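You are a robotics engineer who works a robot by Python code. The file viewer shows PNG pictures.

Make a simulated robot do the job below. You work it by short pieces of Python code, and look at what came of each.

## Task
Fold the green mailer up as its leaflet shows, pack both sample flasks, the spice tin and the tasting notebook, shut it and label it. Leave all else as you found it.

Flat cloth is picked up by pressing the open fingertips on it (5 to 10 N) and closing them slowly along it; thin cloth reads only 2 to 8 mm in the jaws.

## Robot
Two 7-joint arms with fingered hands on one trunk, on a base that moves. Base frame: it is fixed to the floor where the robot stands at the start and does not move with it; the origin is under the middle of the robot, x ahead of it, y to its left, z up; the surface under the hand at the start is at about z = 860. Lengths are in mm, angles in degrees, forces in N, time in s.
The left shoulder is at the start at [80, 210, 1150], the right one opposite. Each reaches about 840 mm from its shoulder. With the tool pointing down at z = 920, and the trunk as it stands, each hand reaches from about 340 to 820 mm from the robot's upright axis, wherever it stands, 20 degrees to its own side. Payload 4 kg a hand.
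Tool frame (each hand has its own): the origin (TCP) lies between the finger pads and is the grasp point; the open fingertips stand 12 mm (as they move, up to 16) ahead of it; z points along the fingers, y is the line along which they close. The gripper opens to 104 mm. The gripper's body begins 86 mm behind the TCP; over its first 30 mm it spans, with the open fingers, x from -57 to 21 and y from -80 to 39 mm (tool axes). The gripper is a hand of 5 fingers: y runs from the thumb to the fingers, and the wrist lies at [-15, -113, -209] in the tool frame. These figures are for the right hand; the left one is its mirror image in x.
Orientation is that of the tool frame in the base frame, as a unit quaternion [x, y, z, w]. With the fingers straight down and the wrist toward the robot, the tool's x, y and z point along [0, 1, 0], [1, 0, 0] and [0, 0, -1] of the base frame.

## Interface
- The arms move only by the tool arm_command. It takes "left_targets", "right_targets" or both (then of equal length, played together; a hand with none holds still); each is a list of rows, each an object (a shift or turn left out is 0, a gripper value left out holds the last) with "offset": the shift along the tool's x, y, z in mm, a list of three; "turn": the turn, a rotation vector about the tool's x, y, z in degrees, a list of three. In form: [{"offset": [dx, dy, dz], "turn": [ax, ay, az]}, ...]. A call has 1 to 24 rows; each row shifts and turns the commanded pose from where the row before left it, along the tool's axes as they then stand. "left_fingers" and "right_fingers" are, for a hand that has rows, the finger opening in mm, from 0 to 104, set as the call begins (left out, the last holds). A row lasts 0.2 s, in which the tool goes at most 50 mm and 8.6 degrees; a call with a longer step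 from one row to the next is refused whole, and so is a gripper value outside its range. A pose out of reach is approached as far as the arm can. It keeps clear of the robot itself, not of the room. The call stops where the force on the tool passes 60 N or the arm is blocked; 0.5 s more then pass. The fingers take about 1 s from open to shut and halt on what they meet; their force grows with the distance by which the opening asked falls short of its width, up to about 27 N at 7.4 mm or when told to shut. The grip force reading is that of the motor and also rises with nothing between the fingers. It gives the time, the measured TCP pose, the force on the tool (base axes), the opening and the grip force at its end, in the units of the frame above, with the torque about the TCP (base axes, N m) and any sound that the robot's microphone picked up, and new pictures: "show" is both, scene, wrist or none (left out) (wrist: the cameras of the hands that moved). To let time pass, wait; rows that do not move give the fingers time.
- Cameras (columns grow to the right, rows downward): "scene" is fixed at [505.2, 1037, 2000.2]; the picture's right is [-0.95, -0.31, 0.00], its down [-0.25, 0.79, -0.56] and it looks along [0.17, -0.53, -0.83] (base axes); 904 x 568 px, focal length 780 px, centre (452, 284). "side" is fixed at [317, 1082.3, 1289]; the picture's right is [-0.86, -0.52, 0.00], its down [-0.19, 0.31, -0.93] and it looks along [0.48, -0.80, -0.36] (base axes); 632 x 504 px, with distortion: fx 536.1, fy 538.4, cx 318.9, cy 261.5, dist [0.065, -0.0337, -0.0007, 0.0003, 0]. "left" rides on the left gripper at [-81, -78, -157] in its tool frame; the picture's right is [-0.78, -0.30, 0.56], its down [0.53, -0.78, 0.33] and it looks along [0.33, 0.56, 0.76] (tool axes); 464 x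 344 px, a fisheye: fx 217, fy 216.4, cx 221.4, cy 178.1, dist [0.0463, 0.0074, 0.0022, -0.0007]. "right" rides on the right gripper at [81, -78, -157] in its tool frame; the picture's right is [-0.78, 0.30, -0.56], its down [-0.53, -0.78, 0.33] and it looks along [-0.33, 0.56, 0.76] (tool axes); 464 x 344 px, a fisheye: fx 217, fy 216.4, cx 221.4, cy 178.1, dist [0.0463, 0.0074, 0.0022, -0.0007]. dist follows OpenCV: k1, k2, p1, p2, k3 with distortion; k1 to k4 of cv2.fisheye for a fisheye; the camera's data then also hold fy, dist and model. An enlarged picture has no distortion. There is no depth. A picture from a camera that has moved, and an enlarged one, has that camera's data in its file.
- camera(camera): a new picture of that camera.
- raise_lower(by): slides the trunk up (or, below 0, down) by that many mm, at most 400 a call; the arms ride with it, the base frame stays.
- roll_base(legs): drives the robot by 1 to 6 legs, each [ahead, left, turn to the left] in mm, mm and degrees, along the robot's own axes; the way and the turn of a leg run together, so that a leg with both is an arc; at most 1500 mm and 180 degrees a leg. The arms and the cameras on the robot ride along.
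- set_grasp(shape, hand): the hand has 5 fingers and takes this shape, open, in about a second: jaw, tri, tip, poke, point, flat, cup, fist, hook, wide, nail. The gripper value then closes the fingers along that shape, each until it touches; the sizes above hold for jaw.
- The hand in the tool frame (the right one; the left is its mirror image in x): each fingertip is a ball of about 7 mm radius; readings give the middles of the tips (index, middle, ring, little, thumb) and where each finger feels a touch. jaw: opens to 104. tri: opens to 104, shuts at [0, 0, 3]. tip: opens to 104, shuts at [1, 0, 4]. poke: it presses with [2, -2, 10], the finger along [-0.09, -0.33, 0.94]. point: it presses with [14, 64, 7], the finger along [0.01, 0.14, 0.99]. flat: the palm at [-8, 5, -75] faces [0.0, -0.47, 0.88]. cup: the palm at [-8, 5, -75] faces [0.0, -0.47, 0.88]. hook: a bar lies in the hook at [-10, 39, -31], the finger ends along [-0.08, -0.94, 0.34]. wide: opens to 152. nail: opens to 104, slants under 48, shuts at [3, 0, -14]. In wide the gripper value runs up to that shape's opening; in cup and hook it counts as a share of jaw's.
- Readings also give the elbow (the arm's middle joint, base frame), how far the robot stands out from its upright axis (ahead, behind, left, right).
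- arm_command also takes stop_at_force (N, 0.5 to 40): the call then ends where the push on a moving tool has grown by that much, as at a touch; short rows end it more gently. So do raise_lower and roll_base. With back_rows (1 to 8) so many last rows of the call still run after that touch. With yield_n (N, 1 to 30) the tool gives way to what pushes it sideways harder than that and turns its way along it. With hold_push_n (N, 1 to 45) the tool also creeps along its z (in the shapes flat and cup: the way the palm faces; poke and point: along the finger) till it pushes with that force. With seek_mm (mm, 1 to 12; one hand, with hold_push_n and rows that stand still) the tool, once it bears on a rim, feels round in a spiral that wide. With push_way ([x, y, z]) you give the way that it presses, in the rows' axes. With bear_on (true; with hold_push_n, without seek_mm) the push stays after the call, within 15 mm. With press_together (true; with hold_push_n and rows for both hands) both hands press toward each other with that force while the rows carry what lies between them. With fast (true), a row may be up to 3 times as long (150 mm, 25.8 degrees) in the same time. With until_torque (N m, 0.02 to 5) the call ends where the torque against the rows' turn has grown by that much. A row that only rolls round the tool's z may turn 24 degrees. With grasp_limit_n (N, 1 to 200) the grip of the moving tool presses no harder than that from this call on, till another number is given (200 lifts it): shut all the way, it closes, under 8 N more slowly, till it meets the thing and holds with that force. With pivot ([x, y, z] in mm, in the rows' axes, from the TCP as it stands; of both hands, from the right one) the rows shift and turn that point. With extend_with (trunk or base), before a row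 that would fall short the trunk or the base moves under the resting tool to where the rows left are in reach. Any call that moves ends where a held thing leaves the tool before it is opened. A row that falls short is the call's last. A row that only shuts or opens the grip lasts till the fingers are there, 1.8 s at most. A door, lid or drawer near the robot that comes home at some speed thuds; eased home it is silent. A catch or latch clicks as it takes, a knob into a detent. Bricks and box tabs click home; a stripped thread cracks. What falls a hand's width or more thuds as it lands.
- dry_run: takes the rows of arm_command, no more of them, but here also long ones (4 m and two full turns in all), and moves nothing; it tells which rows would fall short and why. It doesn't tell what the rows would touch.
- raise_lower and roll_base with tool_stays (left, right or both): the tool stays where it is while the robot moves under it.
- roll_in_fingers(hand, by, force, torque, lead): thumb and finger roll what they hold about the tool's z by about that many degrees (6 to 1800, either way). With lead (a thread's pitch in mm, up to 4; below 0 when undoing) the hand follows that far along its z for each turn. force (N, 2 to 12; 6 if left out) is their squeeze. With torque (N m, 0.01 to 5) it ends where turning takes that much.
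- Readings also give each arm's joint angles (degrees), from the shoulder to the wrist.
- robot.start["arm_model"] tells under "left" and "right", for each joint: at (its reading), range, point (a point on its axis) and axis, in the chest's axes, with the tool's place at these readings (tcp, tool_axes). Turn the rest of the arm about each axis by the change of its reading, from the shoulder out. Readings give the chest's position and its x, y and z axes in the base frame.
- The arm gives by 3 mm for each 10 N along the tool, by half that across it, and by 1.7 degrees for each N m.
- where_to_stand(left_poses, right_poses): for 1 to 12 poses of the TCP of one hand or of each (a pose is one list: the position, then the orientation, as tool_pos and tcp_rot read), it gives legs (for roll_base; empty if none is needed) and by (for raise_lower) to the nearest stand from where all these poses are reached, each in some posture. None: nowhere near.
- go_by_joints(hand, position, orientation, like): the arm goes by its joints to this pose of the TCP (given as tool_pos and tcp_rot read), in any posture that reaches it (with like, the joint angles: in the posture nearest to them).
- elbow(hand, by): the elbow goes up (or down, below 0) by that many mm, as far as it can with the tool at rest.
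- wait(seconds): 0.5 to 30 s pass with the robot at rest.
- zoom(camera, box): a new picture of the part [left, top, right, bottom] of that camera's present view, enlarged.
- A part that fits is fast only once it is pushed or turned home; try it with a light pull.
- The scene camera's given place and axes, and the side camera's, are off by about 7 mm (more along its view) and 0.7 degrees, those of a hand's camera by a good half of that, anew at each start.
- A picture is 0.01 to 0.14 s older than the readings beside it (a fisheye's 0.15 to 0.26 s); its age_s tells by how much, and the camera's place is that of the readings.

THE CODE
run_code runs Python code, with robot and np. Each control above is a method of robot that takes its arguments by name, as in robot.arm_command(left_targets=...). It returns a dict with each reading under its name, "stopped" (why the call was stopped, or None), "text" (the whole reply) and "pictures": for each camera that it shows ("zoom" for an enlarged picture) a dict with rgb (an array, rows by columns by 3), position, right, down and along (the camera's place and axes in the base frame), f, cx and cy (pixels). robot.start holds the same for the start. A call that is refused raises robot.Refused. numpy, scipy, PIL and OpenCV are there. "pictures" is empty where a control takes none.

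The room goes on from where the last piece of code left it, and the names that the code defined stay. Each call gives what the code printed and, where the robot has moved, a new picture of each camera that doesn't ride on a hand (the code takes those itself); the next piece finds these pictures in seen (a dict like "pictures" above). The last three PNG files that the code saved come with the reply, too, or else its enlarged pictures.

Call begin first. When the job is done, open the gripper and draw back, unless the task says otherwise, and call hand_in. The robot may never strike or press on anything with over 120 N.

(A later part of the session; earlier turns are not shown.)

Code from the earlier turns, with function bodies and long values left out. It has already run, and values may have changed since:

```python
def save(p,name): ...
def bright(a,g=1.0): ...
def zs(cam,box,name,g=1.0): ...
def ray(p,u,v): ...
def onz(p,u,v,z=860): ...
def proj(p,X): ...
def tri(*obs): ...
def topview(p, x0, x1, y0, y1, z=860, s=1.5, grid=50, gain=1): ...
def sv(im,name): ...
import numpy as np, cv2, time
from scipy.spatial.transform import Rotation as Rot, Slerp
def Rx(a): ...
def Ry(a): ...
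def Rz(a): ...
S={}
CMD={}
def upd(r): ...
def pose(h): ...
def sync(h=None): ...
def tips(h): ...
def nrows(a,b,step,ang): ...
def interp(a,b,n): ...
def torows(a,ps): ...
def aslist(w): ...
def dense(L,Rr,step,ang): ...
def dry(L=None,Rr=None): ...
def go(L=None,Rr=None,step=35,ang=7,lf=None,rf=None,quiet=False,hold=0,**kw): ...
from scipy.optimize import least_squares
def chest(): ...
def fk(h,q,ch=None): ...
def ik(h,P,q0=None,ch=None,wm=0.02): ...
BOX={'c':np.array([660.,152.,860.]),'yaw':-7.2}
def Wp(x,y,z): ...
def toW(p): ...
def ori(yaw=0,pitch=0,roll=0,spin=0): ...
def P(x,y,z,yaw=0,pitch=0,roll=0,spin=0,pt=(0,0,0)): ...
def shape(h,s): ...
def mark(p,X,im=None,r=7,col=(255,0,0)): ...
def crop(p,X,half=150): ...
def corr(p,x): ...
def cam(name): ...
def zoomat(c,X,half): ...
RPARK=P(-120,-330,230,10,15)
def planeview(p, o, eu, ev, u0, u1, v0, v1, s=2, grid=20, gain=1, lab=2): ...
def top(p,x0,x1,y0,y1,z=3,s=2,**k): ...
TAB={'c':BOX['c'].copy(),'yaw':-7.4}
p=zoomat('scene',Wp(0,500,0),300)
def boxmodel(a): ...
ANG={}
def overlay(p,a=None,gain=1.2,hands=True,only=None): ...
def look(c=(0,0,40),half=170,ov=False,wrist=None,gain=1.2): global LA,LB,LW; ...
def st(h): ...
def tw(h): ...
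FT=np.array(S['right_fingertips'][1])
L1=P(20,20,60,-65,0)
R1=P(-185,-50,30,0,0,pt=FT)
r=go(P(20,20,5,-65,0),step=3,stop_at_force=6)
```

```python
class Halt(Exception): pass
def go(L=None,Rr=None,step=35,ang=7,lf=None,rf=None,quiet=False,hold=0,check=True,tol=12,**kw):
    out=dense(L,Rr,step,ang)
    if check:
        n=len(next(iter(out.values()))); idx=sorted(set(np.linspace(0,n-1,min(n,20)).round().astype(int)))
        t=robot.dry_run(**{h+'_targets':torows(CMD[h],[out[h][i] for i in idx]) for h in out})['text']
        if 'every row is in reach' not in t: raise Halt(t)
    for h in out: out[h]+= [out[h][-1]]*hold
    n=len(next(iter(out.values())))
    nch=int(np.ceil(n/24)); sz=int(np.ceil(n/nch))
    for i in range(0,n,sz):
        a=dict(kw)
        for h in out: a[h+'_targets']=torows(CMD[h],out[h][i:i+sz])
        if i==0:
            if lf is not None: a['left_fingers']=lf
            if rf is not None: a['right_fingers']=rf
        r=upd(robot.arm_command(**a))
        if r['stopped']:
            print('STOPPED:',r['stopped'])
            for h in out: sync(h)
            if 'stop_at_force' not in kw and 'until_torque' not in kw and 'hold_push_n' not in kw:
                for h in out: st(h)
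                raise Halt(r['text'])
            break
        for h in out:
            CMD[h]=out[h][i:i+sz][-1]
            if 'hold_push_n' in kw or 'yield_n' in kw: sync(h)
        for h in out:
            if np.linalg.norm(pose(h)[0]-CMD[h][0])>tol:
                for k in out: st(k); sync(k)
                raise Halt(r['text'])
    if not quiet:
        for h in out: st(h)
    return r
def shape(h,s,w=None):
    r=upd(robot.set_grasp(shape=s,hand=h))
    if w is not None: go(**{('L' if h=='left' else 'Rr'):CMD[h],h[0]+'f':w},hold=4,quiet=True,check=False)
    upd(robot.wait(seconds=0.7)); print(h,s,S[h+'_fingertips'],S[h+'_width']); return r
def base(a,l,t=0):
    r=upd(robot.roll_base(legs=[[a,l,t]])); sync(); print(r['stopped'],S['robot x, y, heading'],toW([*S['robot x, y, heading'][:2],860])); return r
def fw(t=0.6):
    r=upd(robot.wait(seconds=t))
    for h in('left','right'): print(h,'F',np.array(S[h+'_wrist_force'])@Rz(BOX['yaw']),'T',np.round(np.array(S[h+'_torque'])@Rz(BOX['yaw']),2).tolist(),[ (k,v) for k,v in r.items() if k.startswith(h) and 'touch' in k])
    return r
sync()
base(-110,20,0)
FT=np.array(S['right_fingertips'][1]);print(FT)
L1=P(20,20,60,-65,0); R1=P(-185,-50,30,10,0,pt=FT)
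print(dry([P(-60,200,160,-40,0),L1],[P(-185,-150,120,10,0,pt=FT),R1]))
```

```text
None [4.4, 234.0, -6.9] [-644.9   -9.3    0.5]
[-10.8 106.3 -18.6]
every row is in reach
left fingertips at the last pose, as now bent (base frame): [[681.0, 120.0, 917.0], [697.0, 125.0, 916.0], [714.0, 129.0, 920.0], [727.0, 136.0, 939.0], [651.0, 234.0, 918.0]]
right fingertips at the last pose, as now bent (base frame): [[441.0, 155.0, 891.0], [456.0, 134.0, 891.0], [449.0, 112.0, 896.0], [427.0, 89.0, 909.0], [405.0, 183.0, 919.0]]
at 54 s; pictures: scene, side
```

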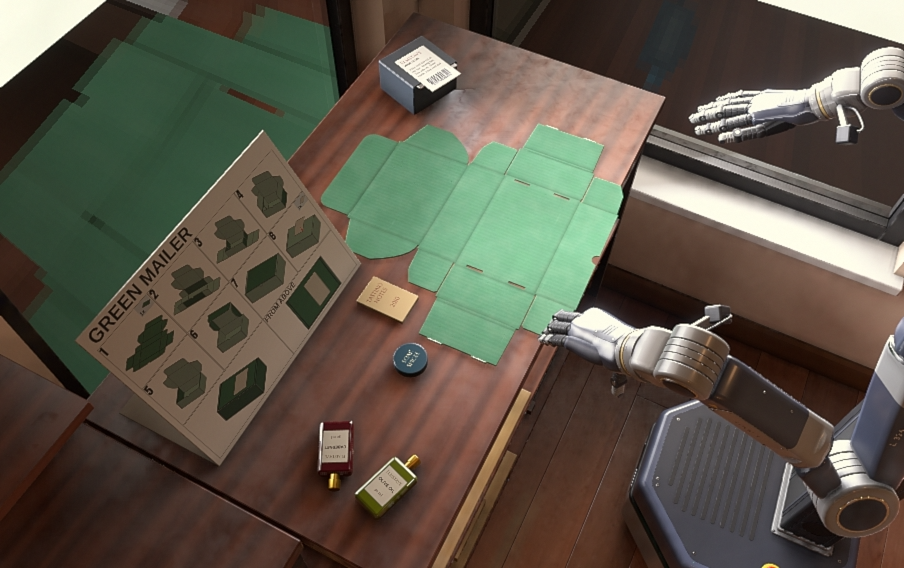

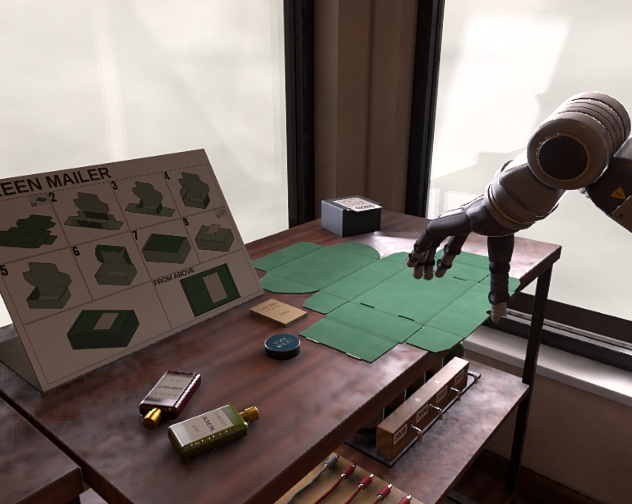

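```python
go([P(-60,200,160,-40,0),L1],[P(-185,-150,120,10,0,pt=FT),R1])
go(P(20,20,22,-65,0))
r=go(P(20,20,5,-65,0),step=3,stop_at_force=6)
print(r['text']); print(tw('left')); fw()
```

```text
left W [20.5 17.6 60.5] err [ 0.5 -2.4  0.5] aerr 0.2 F [ 0.5  0.5 -0.4] w 103.6 q [ -2  65 -48  18  77 -57 -64]
right W [-291.   -59.4   10.2] err [ 0.6 -1.6 -1.2] aerr 0.4 F [ 0.  -1.   0.7] w 0.1 q [-44 -15   5 110 -19 -63  34]
left W [19.6 20.8 24.5] err [-0.4  0.8  2.5] aerr 0.2 F [-0.1 -0.2 -0.2] w 103.6 q [ -8  67 -43   2  81 -53 -76]
Traceback (most recent call last):
  File "code15", line 4, in <module>
    r=go(P(20,20,5,-65,0),step=3,stop_at_force=6)
  File "code14", line 8, in go
    if 'every row is in reach' not in t: raise Halt(t)
                                         ^^^^^^^^^^^^^
Halt: left hand would fall short: row 2, 5 (row 2: joint 4 at its end (1 is at the shoulder); short by 4.0 mm and 0.0 degrees; the last pose is in reach with the trunk moved by -50.0 mm; with extend_with the robot looks for a place from which the rows are in reach)
left fingertips at the last pose, as now bent (base frame): [[680.0, 120.0, 862.0], [697.0, 125.0, 861.0], [713.0, 129.0, 865.0], [727.0, 136.0, 884.0], [651.0, 234.0, 863.0]]
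at 58 s; pictures: scene, side
```

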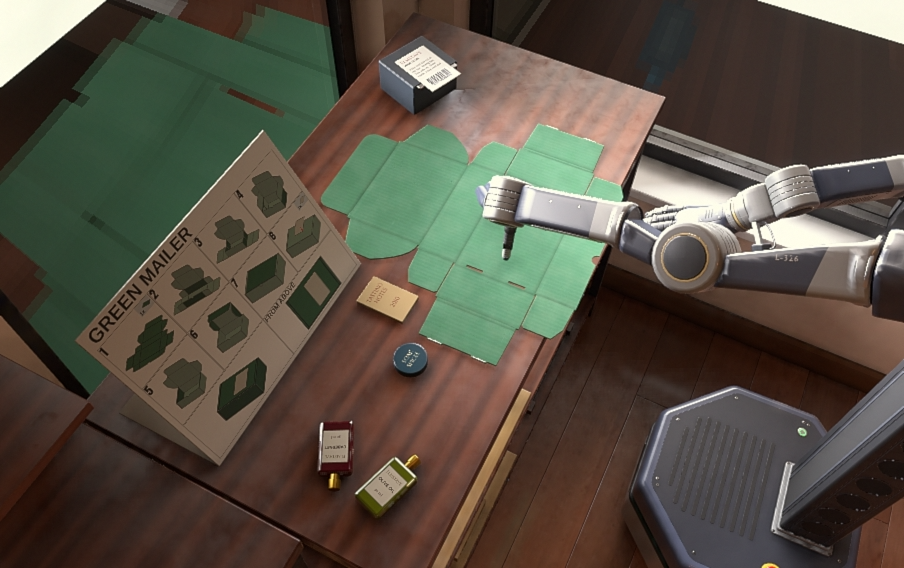

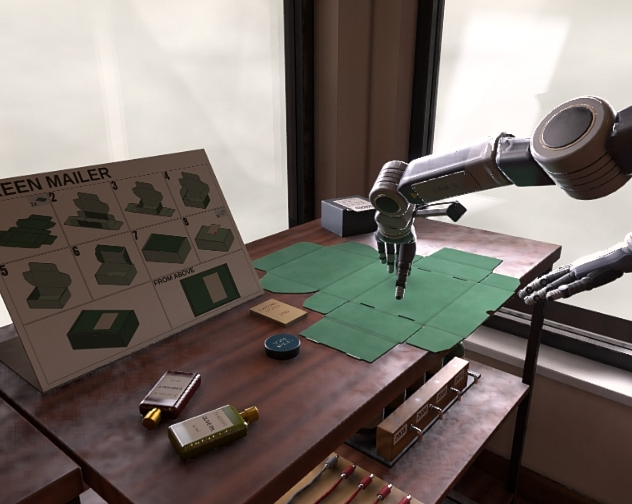

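```python
go(P(10,20,50,-60,0))
def trunk(by,stay='both'):
    kw={'tool_stays':stay} if stay else {}
    r=upd(robot.raise_lower(by=by,**kw)); sync(); print(r['stopped'],S['chest position']); st('left'); st('right')
trunk(-90)
go(P(10,20,22,-60,0),R1)
r=go(P(10,20,5,-60,0),step=3,stop_at_force=6)
print(r['text']); print(tw('left')); fw()
```

```text
left W [11.9 20.9 51.6] err [1.9 0.9 1.6] aerr 0.5 F [-0.8 -0.2 -1.2] w 103.6 q [  3  61 -53  28  75 -54 -54]
None [8.9, 235.5, 1231.9]
left W [11.7 20.4 52.4] err [0. 0. 0.] aerr 0.0 F [-0.3  0.6 -0.3] w 103.6 q [  8  66 -55  41  72 -63 -41]
right W [-292.2  -58.3    9.8] err [0. 0. 0.] aerr 0.0 F [-0.6  0.6 -0.1] w 0.1 q [-45  -9   7 123 -16 -81  27]
left W [10.5 19.2 20. ] err [ 0.5 -0.8 -2. ] aerr 0.2 F [0.7 0.5 0.9] w 103.6 q [  7  63 -54  38  72 -60 -45]
right W [-290.6  -59.4   11.9] err [ 1.  -1.6  0.5] aerr 0.5 F [0.7 0.1 0.3] w 0.1 q [-45  -8   7 123 -16 -82  26]
STOPPED: stopped in row 6 (left hand): the force on the tool changed by as much as was asked; the commanded pose now lies on the row's line, as far along as the tool got
left W [10.2 20.9 13.4] err [0. 0. 0.] aerr 0.0 F [ 0.6 -0.1  0.7] w 103.8 q [  7  62 -54  38  72 -58 -46]
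time_s: 63.5
left_tool_pos: [657.9, 179.6, 872.9]
left_tcp_rot: [0.98, 0.197, 0.003, 0.005]
left_wrist_force: [0.6, -0.2, 0.7]
left_torque: [-0.07, -0.03, 0.03]
left_width: 103.8
left_grasp_force: 0.0
left_shape: jaw
left_fingertips: [[-6.4, 59.1, 2.2], [10.9, 59.5, 3.5], [28.4, 60.2, 0.9], [42.5, 56.8, -19.5], [0.1, -58.9, 2.2]]
left_touch: [-, [7.2, 62.7, 11.0], -, -, -]
left_joint angles: [6.9, 62.5, -53.7, 37.6, 71.5, -58.5, -45.9]
left_elbow: [366.1, 452.4, 1082.6]
right_tool_pos: [349.5, 138.7, 871.3]
right_tcp_rot: [0.689, 0.725, -0.003, -0.001]
right_wrist_force: [0.4, 0.6, 0.3]
right_torque: [0.0, 0.01, 0.0]
right_width: 0.1
right_grasp_force: 0.0
right_shape: flat
right_fingertips: [[10.8, 93.4, -20.7], [-10.8, 106.3, -18.6], [-33.2, 97.7, -23.4], [-54.8, 75.2, -36.9], [39.2, 56.3, -46.9]]
right_joint angles: [-44.9, -7.9, 7.5, 122.8, -15.7, -82.1, 25.8]
right_elbow: [9.8, -19.5, 934.9]
left joints allow a turn about the tool's z of: [20.0, -120.0]
trunk travel left (down, up): [-607.0, 233.0]
robot x, y, heading: [4.6, 233.9, -6.9]
stands out: [731.0, 270.0, 332.0, 321.0]
chest position: [8.7, 235.5, 1231.8]
chest axes: [[0.9931, -0.1169, -0.0022], [0.1169, 0.9931, 0.0], [0.0022, -0.0002, 1.0]]
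stopped in row 6 (left hand): the force on the tool changed by as much as was asked; the commanded pose now lies on the row's line, as far along as the tool got
[[ 34.3 -33.4  11.8]
 [ 49.5 -25.1  10.6]
 [ 65.  -16.9  13.3]
 [ 75.3  -6.7  33.7]
 [-19.3  71.9  10.6]]
left F [0.8 1.7 1.8] T [-0.1, -0.12, 0.09] [('left_touch', [None, [9.8, 62.8, 11.0], None, None, None])]
right F [-0.1 -0.7 -0.5] T [-0.01, -0.01, 0.0] []
at 64 s; pictures: scene, side
```

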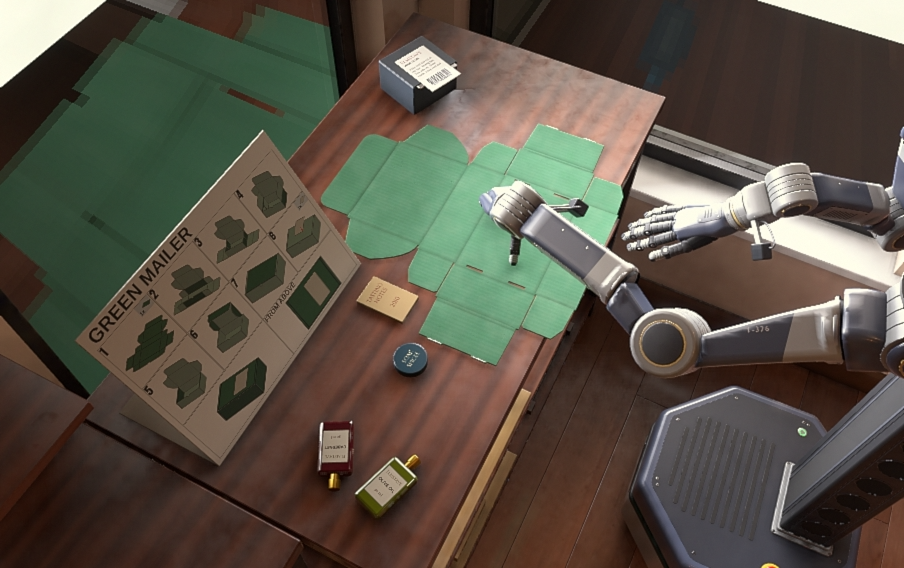

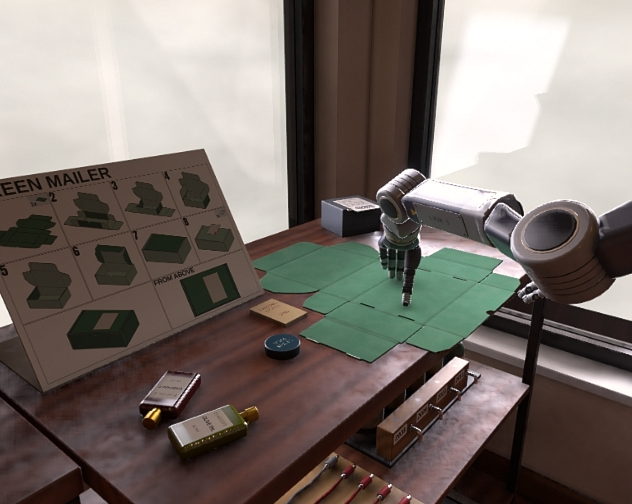

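```python
def shift(h,dx=0,dy=0,dz=0): return (CMD[h][0]+Rz(BOX['yaw'])@np.array([dx,dy,dz],float),CMD[h][1])
go(shift('left',dz=-3),step=2,hold=2); fw()
def arcF(th,r=62,y=-50,off=9.5):
    t=np.radians(th); return (-76.5-r*np.cos(t)-off*np.sin(t), y, 1.5+r*np.sin(t)-off*np.cos(t))
go(None,[P(-175,-50,-24,10,0,pt=FT),P(-142,-50,-22,10,0,pt=FT)],step=15); print(tw('right')); 
go(None,[P(-142,-50,-8,10,0,pt=FT)]+[P(*arcF(t,64),10,0,pt=FT) for t in (10,20,30)],step=6); fw()
go(None,[P(*arcF(t),10,0,pt=FT) for t in (40,50,60)],step=6); fw()
look(ov=False,wrist=True)
```

```text
left W [10.3 20.5 13.2] err [ 0.2 -0.4  2.8] aerr 0.2 F [0.8 1.6 4.8] w 103.6 q [  7  63 -53  37  72 -58 -46]
left F [0.8 1.5 7. ] T [-0.27, -0.2, 0.04] [('left_touch', [None, [9.5, 62.3, 11.8], None, None, None])]
right F [ 0.5 -0.2 -0.3] T [-0.01, -0.01, -0.01] []
right W [-249.   -56.7  -39.7] err [-0.4  1.1  0.9] aerr 0.5 F [-2.   0.4  0. ] w 0.1 q [-42  -5  10 110 -13 -71  23]
[[-160.4  -29.4  -21.6]
 [-142.9  -48.9  -21.6]
 [-146.8  -72.   -17. ]
 [-165.   -97.2   -3.3]
 [-200.2   -8.     6.8]]
right W [-244.5  -58.7    5.8] err [-1.2 -0.9 -0.9] aerr 0.9 F [-1.9 -0.2 -4. ] w 0.1 q [-41   0  11 115 -12 -81  18]
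left F [1.5 0.3 9.6] T [0.21, 0.08, 0.08] [('left_touch', [None, [7.2, 61.6, 11.8], None, None, [0.4, -59.6, 7.0]])]
right F [-1.5  0.1 -4. ] T [-0.02, 0.27, -0.01] [('right_touch', [None, [-11.6, 96.9, -38.9], [-34.1, 92.3, -38.9], None, None])]
right W [-223.   -59.8   30.5] err [-0.7 -2.  -1.3] aerr 0.8 F [-2.5 -0.8 -3.6] w 0.1 q [-39   6  12 114 -11 -86  14]
left F [ 0.9 -0.8 10.2] T [0.13, 0.07, 0.0] [('left_touch', [None, [7.2, 62.4, 11.4], None, None, [-1.0, -59.0, 7.8]])]
right F [-2.2 -0.7 -3.3] T [-0.01, 0.3, -0.04] [('right_touch', [None, [-15.3, 110.4, -25.6], None, None, None])]
at 73 s; pictures: scene, side, a.png, b.png, c.png
```

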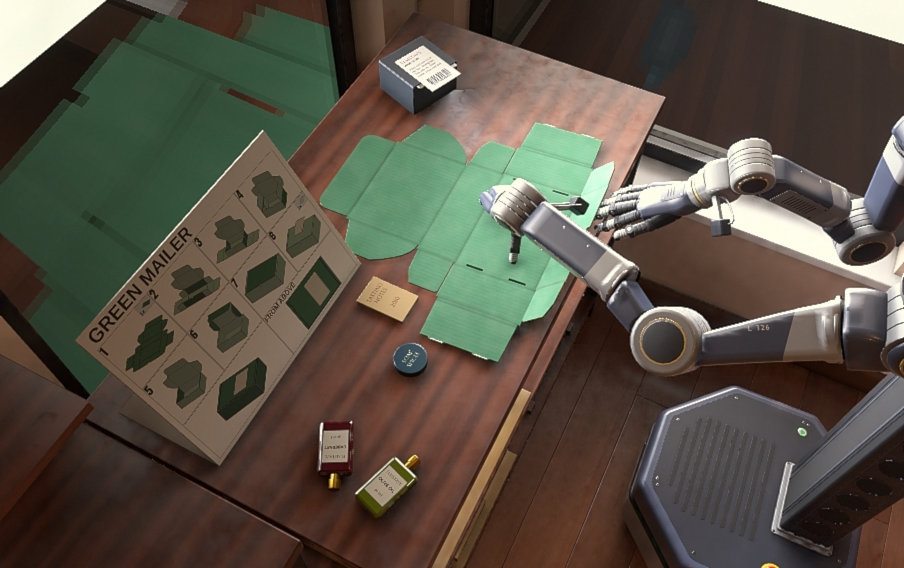

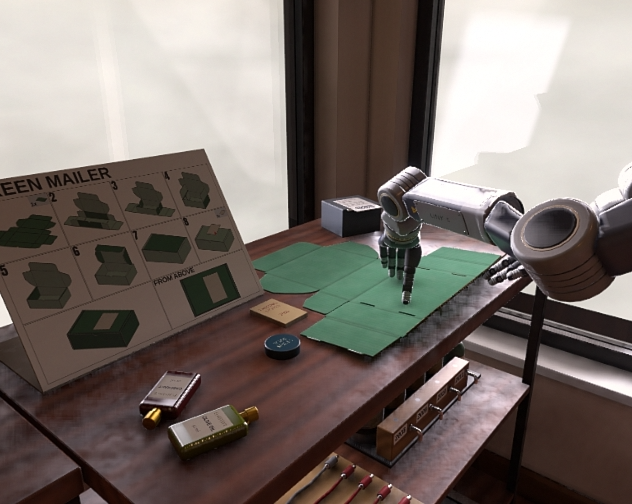

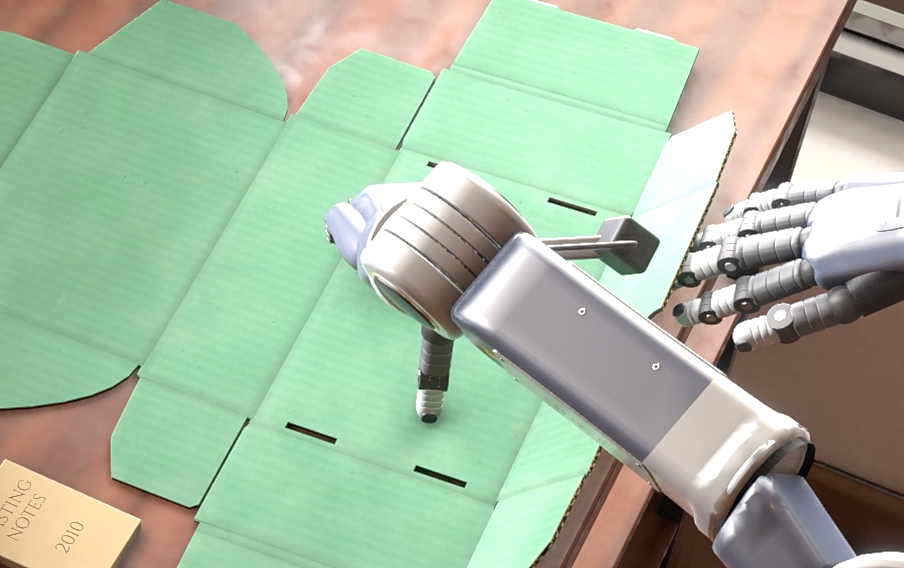

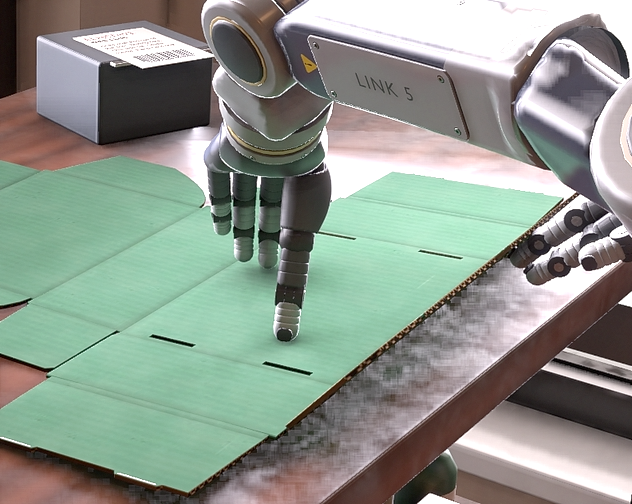

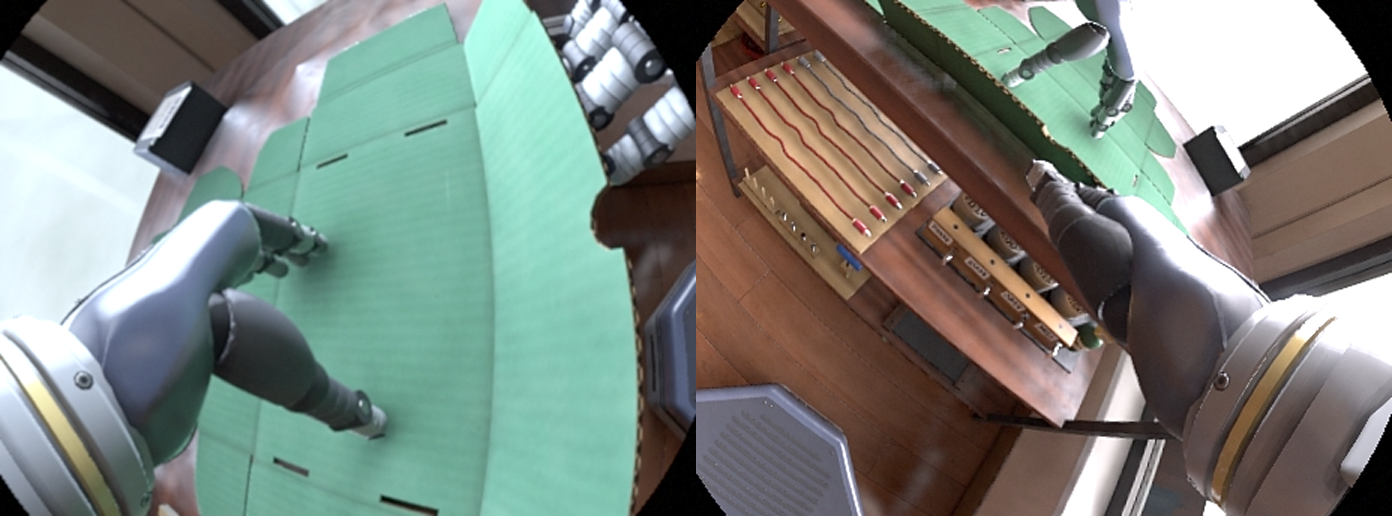

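```python
go(shift('left',dz=-1.5),step=2)
go(None,[P(*arcF(t,60),10,0,pt=FT) for t in (70,80,90)],step=6); fw(); print(tw('right')[1])
A1=zoomat('scene',Wp(-40,0,40),170); B1=zoomat('side',Wp(-40,0,40),170)
go(None,shift('right',dx=-45),step=8); fw()
A2=zoomat('scene',Wp(-40,0,40),170); B2=zoomat('side',Wp(-40,0,40),170)
sv(np.hstack([overlay(B1,{'F':90}),overlay(B2,{'F':70})]),'a.png'); sv(overlay(A2,{'F':70}),'b.png')
```

```text
left W [11.8 18.1 15.9] err [ 1.6 -2.8  7. ] aerr 0.5 F [ 2.4 -0.4 10.3] w 98.3 q [  6  63 -54  36  72 -59 -46]
right W [-191.6  -58.3   42. ] err [ 1.  -0.5 -0.9] aerr 0.8 F [-3.9 -0.6 -2.2] w 0.1 q [-36  13  13 110 -11 -87  11]
left F [ 3.7 -0.   9. ] T [-0.06, -0.09, 0.01] [('left_touch', [None, [7.4, 63.2, 11.2], None, None, [-4.2, -61.1, 7.7]])]
right F [-3.1 -0.9 -2. ] T [-0.01, 0.19, -0.07] [('right_touch', [None, [-15.0, 115.5, -18.3], None, None, None])]
[-83.5 -49.2  60.5]
right W [-237.8  -56.8   43.3] err [-0.2  1.1  0.4] aerr 0.4 F [-0.3 -0.7 -0.1] w 0.1 q [-40   6  10 118 -12 -88  16]
left F [1.5 0.6 6.7] T [-0.34, -0.27, 0.09] [('left_touch', [None, [8.7, 61.8, 10.6], None, None, None])]
right F [ 0.2 -0.2 -0.4] T [-0.01, -0.0, -0.01] []
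at 81 s; pictures: scene, side, a.png, b.png
```

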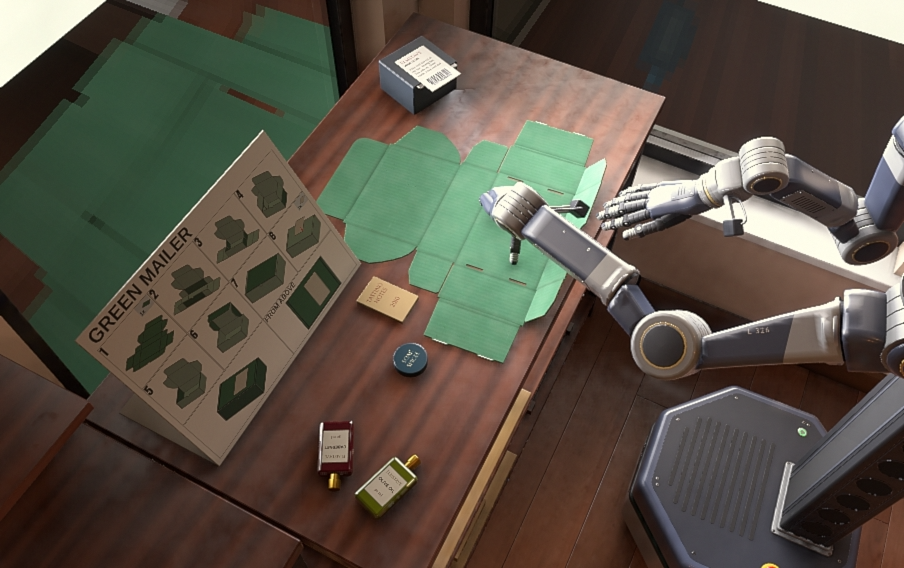

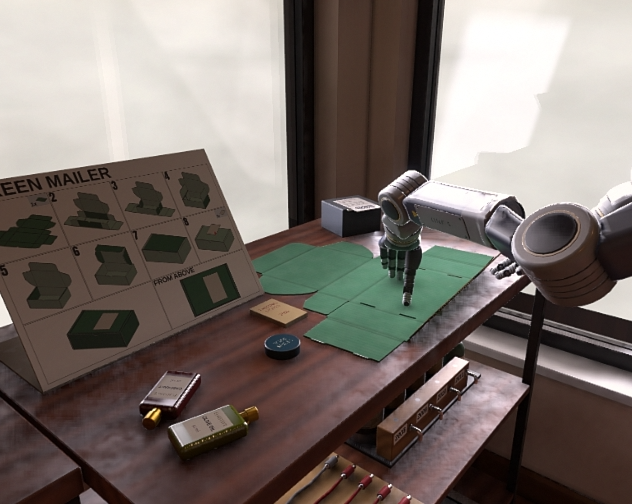

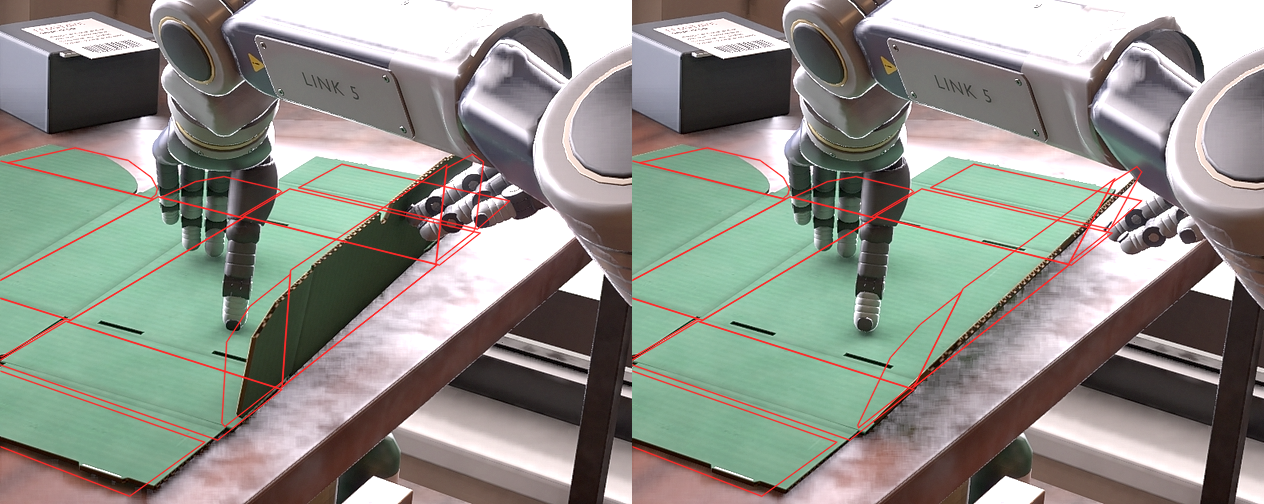

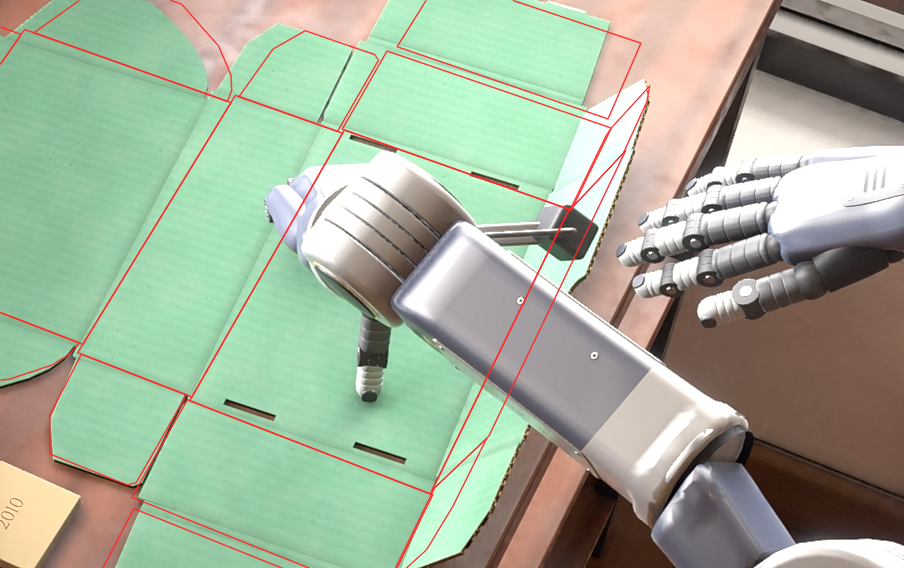

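```python
go(shift('left',dz=40),step=10)
go(P(-40,260,200,-30,10))
def findslots(p,show=None):
    s=3; x0,x1,y0,y1=-110,110,-170,170
    im=top(p,x0,x1,y0,y1,3,s,grid=0).astype(int)
    m=((im[...,1]-im[...,0])<8)&(im.sum(2)<330)
    n,lab,stt,cen=cv2.connectedComponentsWithStats(m.astype(np.uint8))
    out=[]
    for i in range(1,n):
        if 500<stt[i,4]<1900:
            pts=np.argwhere(lab==i)[:,::-1].astype(np.float32); (cx,cy),(w,h),a=cv2.minAreaRect(pts)
            if 27*s<max(w,h)<35*s and min(w,h)<7*s: out.append((x1-(cy+.5)/s,y1-(cx+.5)/s))
    return np.array(out)
def fitslots(p=None,apply=True):
    p=p or zoomat('scene',Wp(0,0,0),150)
    o=findslots(p); print('slots',o)
    if len(o)<2: return
    m=np.sign(o)*[40.5,112.2]
    s=least_squares(lambda x:((m@Rz(x[2])[:2,:2].T+x[:2])-o).ravel(),np.zeros(3)); print('shift',s.x,'res',s.fun)
    if apply: moveframe(*s.x)
def moveframe(dx,dy,da):
    BOX['c']=Wp(dx,dy,0); BOX['yaw']+=da
    print('box in table frame',(BOX['c']-TAB['c'])@Rz(TAB['yaw']),round(BOX['yaw']-TAB['yaw'],1))
fitslots()
ANG['F']=53
look((60,0,20),250,ov=True)
sv(zoomat('side',Wp(260,170,10),70)['rgb'],'c.png')
```

```text
left W [ 9.5 20.1 50.2] err [-0.7 -0.8  1.3] aerr 0.7 F [-0.   0.8 -0.4] w 99.9 q [  8  65 -53  42  70 -63 -42]
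left W [-38.4 260.9 203. ] err [1.6 0.9 3. ] aerr 0.4 F [ 0.6  0.2 -0.3] w 99.9 q [ 47  63 -47  81  65 -77 -17]
slots [[  54.6 -113.7]
 [ -26.5 -118.3]]
shift [ 7.7 -4.   3.3] res [-0.1 -0.   0.1  0. ]
box in table frame [ 7.7 -4.   0. ] 3.3
at 84 s; pictures: scene, side, a.png, b.png, c.png
```

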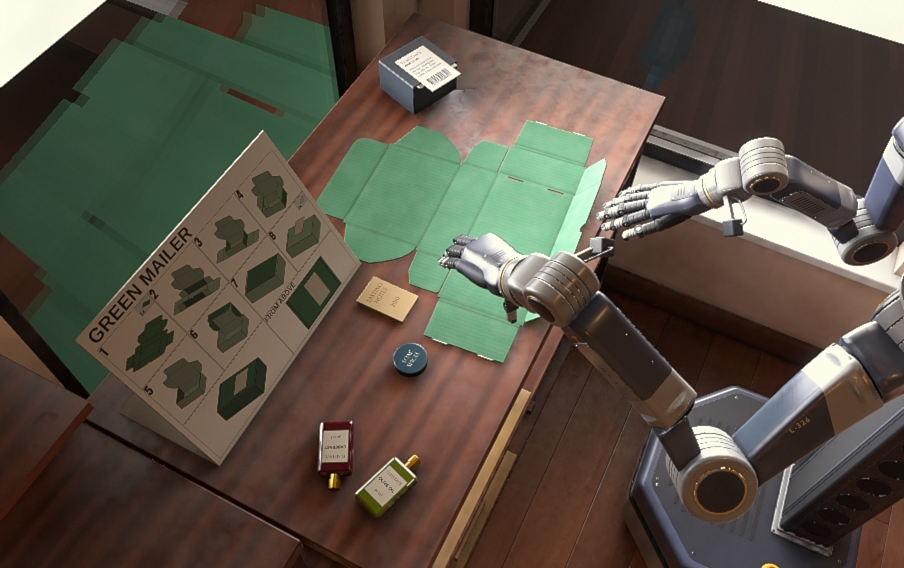

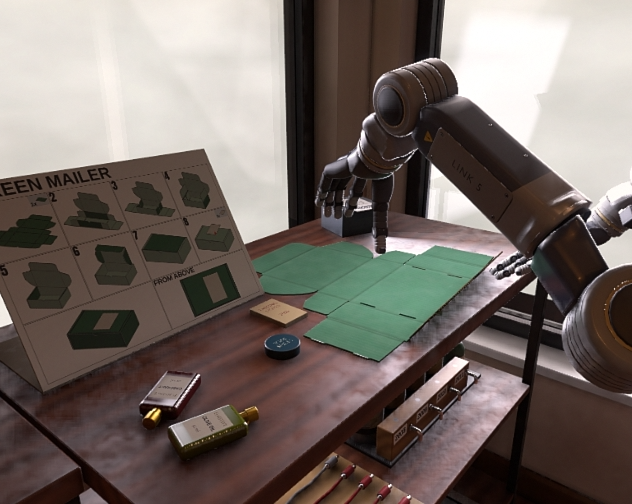

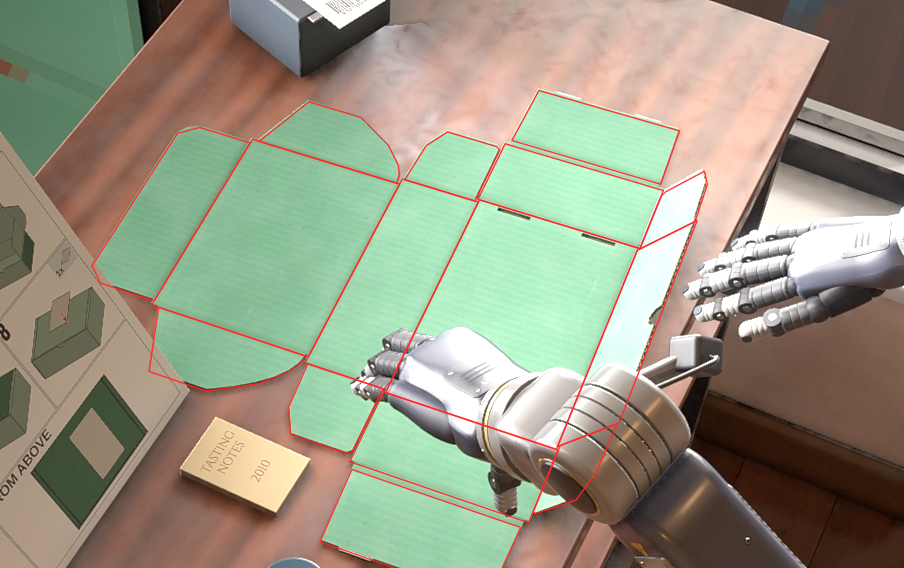

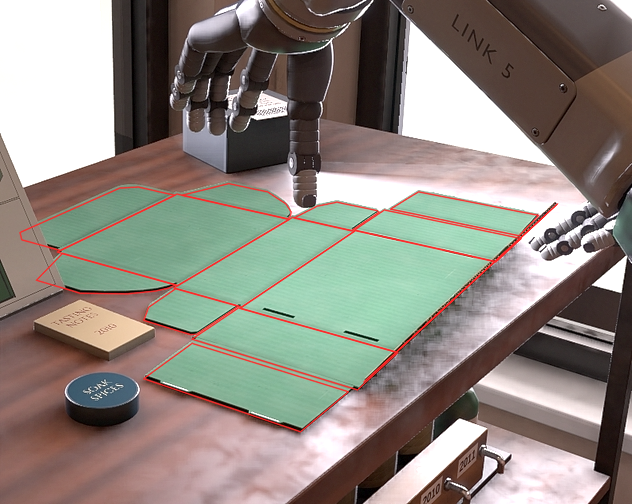

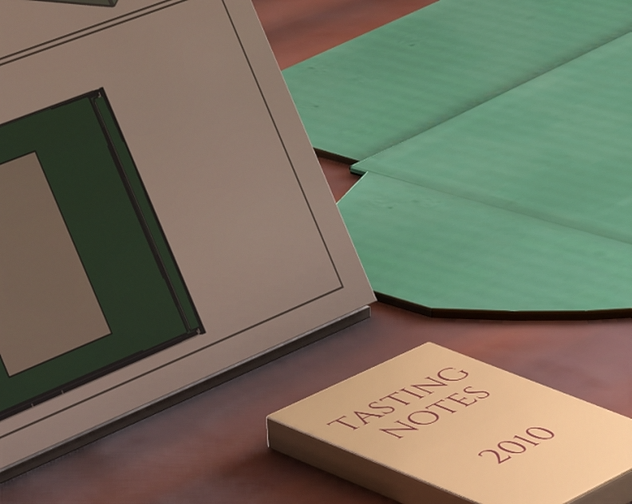

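```python
go(None,P(-200,-170,90,20,0,pt=FT))
base(50,-10,0)
go([P(5,20,110,-65,1.5),P(5,10,22,-65,1.5)],lf=104)
go(P(5,10,12,-65,1.5),step=2,hold=2); fw(); print(tw('left'))
go(P(5,10,10,-65,1.5),step=2,hold=2); fw()
```

```text
right W [-303.3 -193.    73.9] err [0.3 3.2 2.5] aerr 0.5 F [ 0.7 -0.9 -0.4] w 0.1 q [ -15   -1   33  132   24 -100  -30]
None [46.7, 219.9, -6.8] [-608.6   21.     0.5]
left W [ 5.  11.4 23.1] err [0.  1.4 1.1] aerr 0.2 F [ 0.1 -0.1 -0.1] w 99.9 q [ 15  57 -58  56  68 -62 -37]
left W [ 6.9  9.7 13.6] err [ 1.9 -0.3  1.6] aerr 0.3 F [-0.4  0.4  2.7] w 100.0 q [ 15  56 -58  55  68 -60 -39]
left F [-0.2 -0.2  2.8] T [-0.05, -0.03, 0.01] [('left_touch', [None, [11.0, 62.9, 11.0], None, None, [0.0, -61.2, 7.9]])]
right F [ 0.4 -0.2  0.2] T [-0.0, 0.03, -0.01] []
[[ 26.1 -46.4  13. ]
 [ 42.2 -39.7  11.2]
 [ 58.1 -32.6  14.2]
 [ 69.2 -23.   34.4]
 [-19.   64.1  11.1]]
left W [ 6.9  9.6 13.6] err [ 1.9 -0.4  3.6] aerr 0.1 F [-1.1  1.3  5.4] w 98.0 q [ 14  56 -58  55  68 -60 -39]
left F [-0.8  0.9  4.9] T [-0.07, -0.02, -0.01] [('left_touch', [None, [10.2, 62.4, 11.9], None, None, [-0.6, -58.4, 7.8]])]
right F [0.8 0.2 0.6] T [0.01, 0.0, -0.07] []
at 96 s; pictures: scene, side
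```

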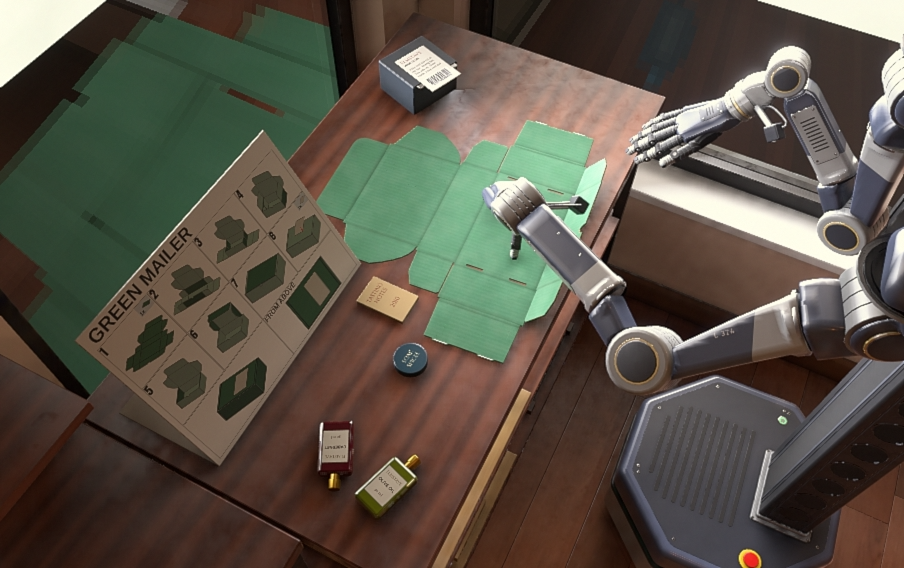

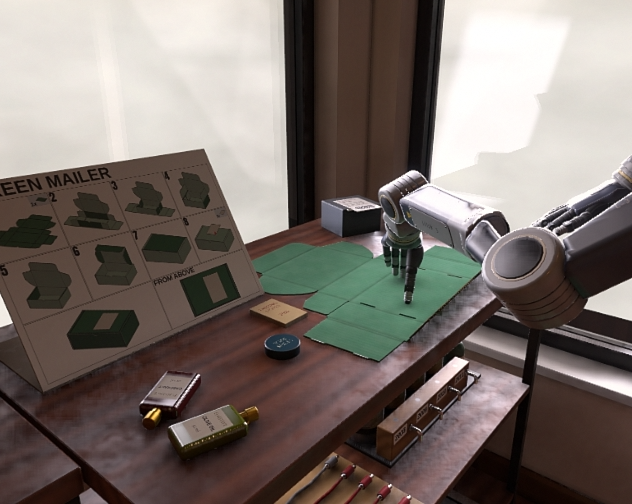

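```python
def carried(h,dx,dy,da,dz=0):
    p,R=CMD[h]; c=BOX['c']
    return (c+Rz(da)@(p-c)+Rz(BOX['yaw'])@np.array([dx,dy,dz],float),Rz(da)@R)
go(carried('left',-28,-15,-3.6),step=4,ang=1); fw()
go(shift('left',dz=25),step=8)
moveframe(-28,-15,-3.3); fitslots()
look((60,0,20),250,ov=True)
```

```text
left W [-17.1  -5.6  12.9] err [ 5.3 -0.2  2.9] aerr 0.4 F [2.9 1.5 6.3] w 96.4 q [ 15  54 -59  60  66 -62 -38]
left F [1.3 1.2 7.1] T [0.11, -0.0, 0.01] [('left_touch', [None, [8.4, 61.9, 10.8], None, None, [-5.0, -62.5, 8.5]])]
right F [ 0.3  0.1 -0.7] T [-0.0, 0.03, 0.03] []
left W [-20.4  -5.9  33.5] err [ 2.  -0.6 -1.5] aerr 0.2 F [0.5 0.1 0. ] w 101.0 q [ 15  56 -58  62  66 -64 -36]
box in table frame [-19.4 -20.6   0. ] -0.0
slots [[ 59.  129.9]
 [-21.8 125.2]]
shift [25.2 15.6  3.4] res [-0. -0.  0.  0.]
box in table frame [ 5.7 -5.   0. ] 3.3
at 101 s; pictures: scene, side, a.png, b.png
```

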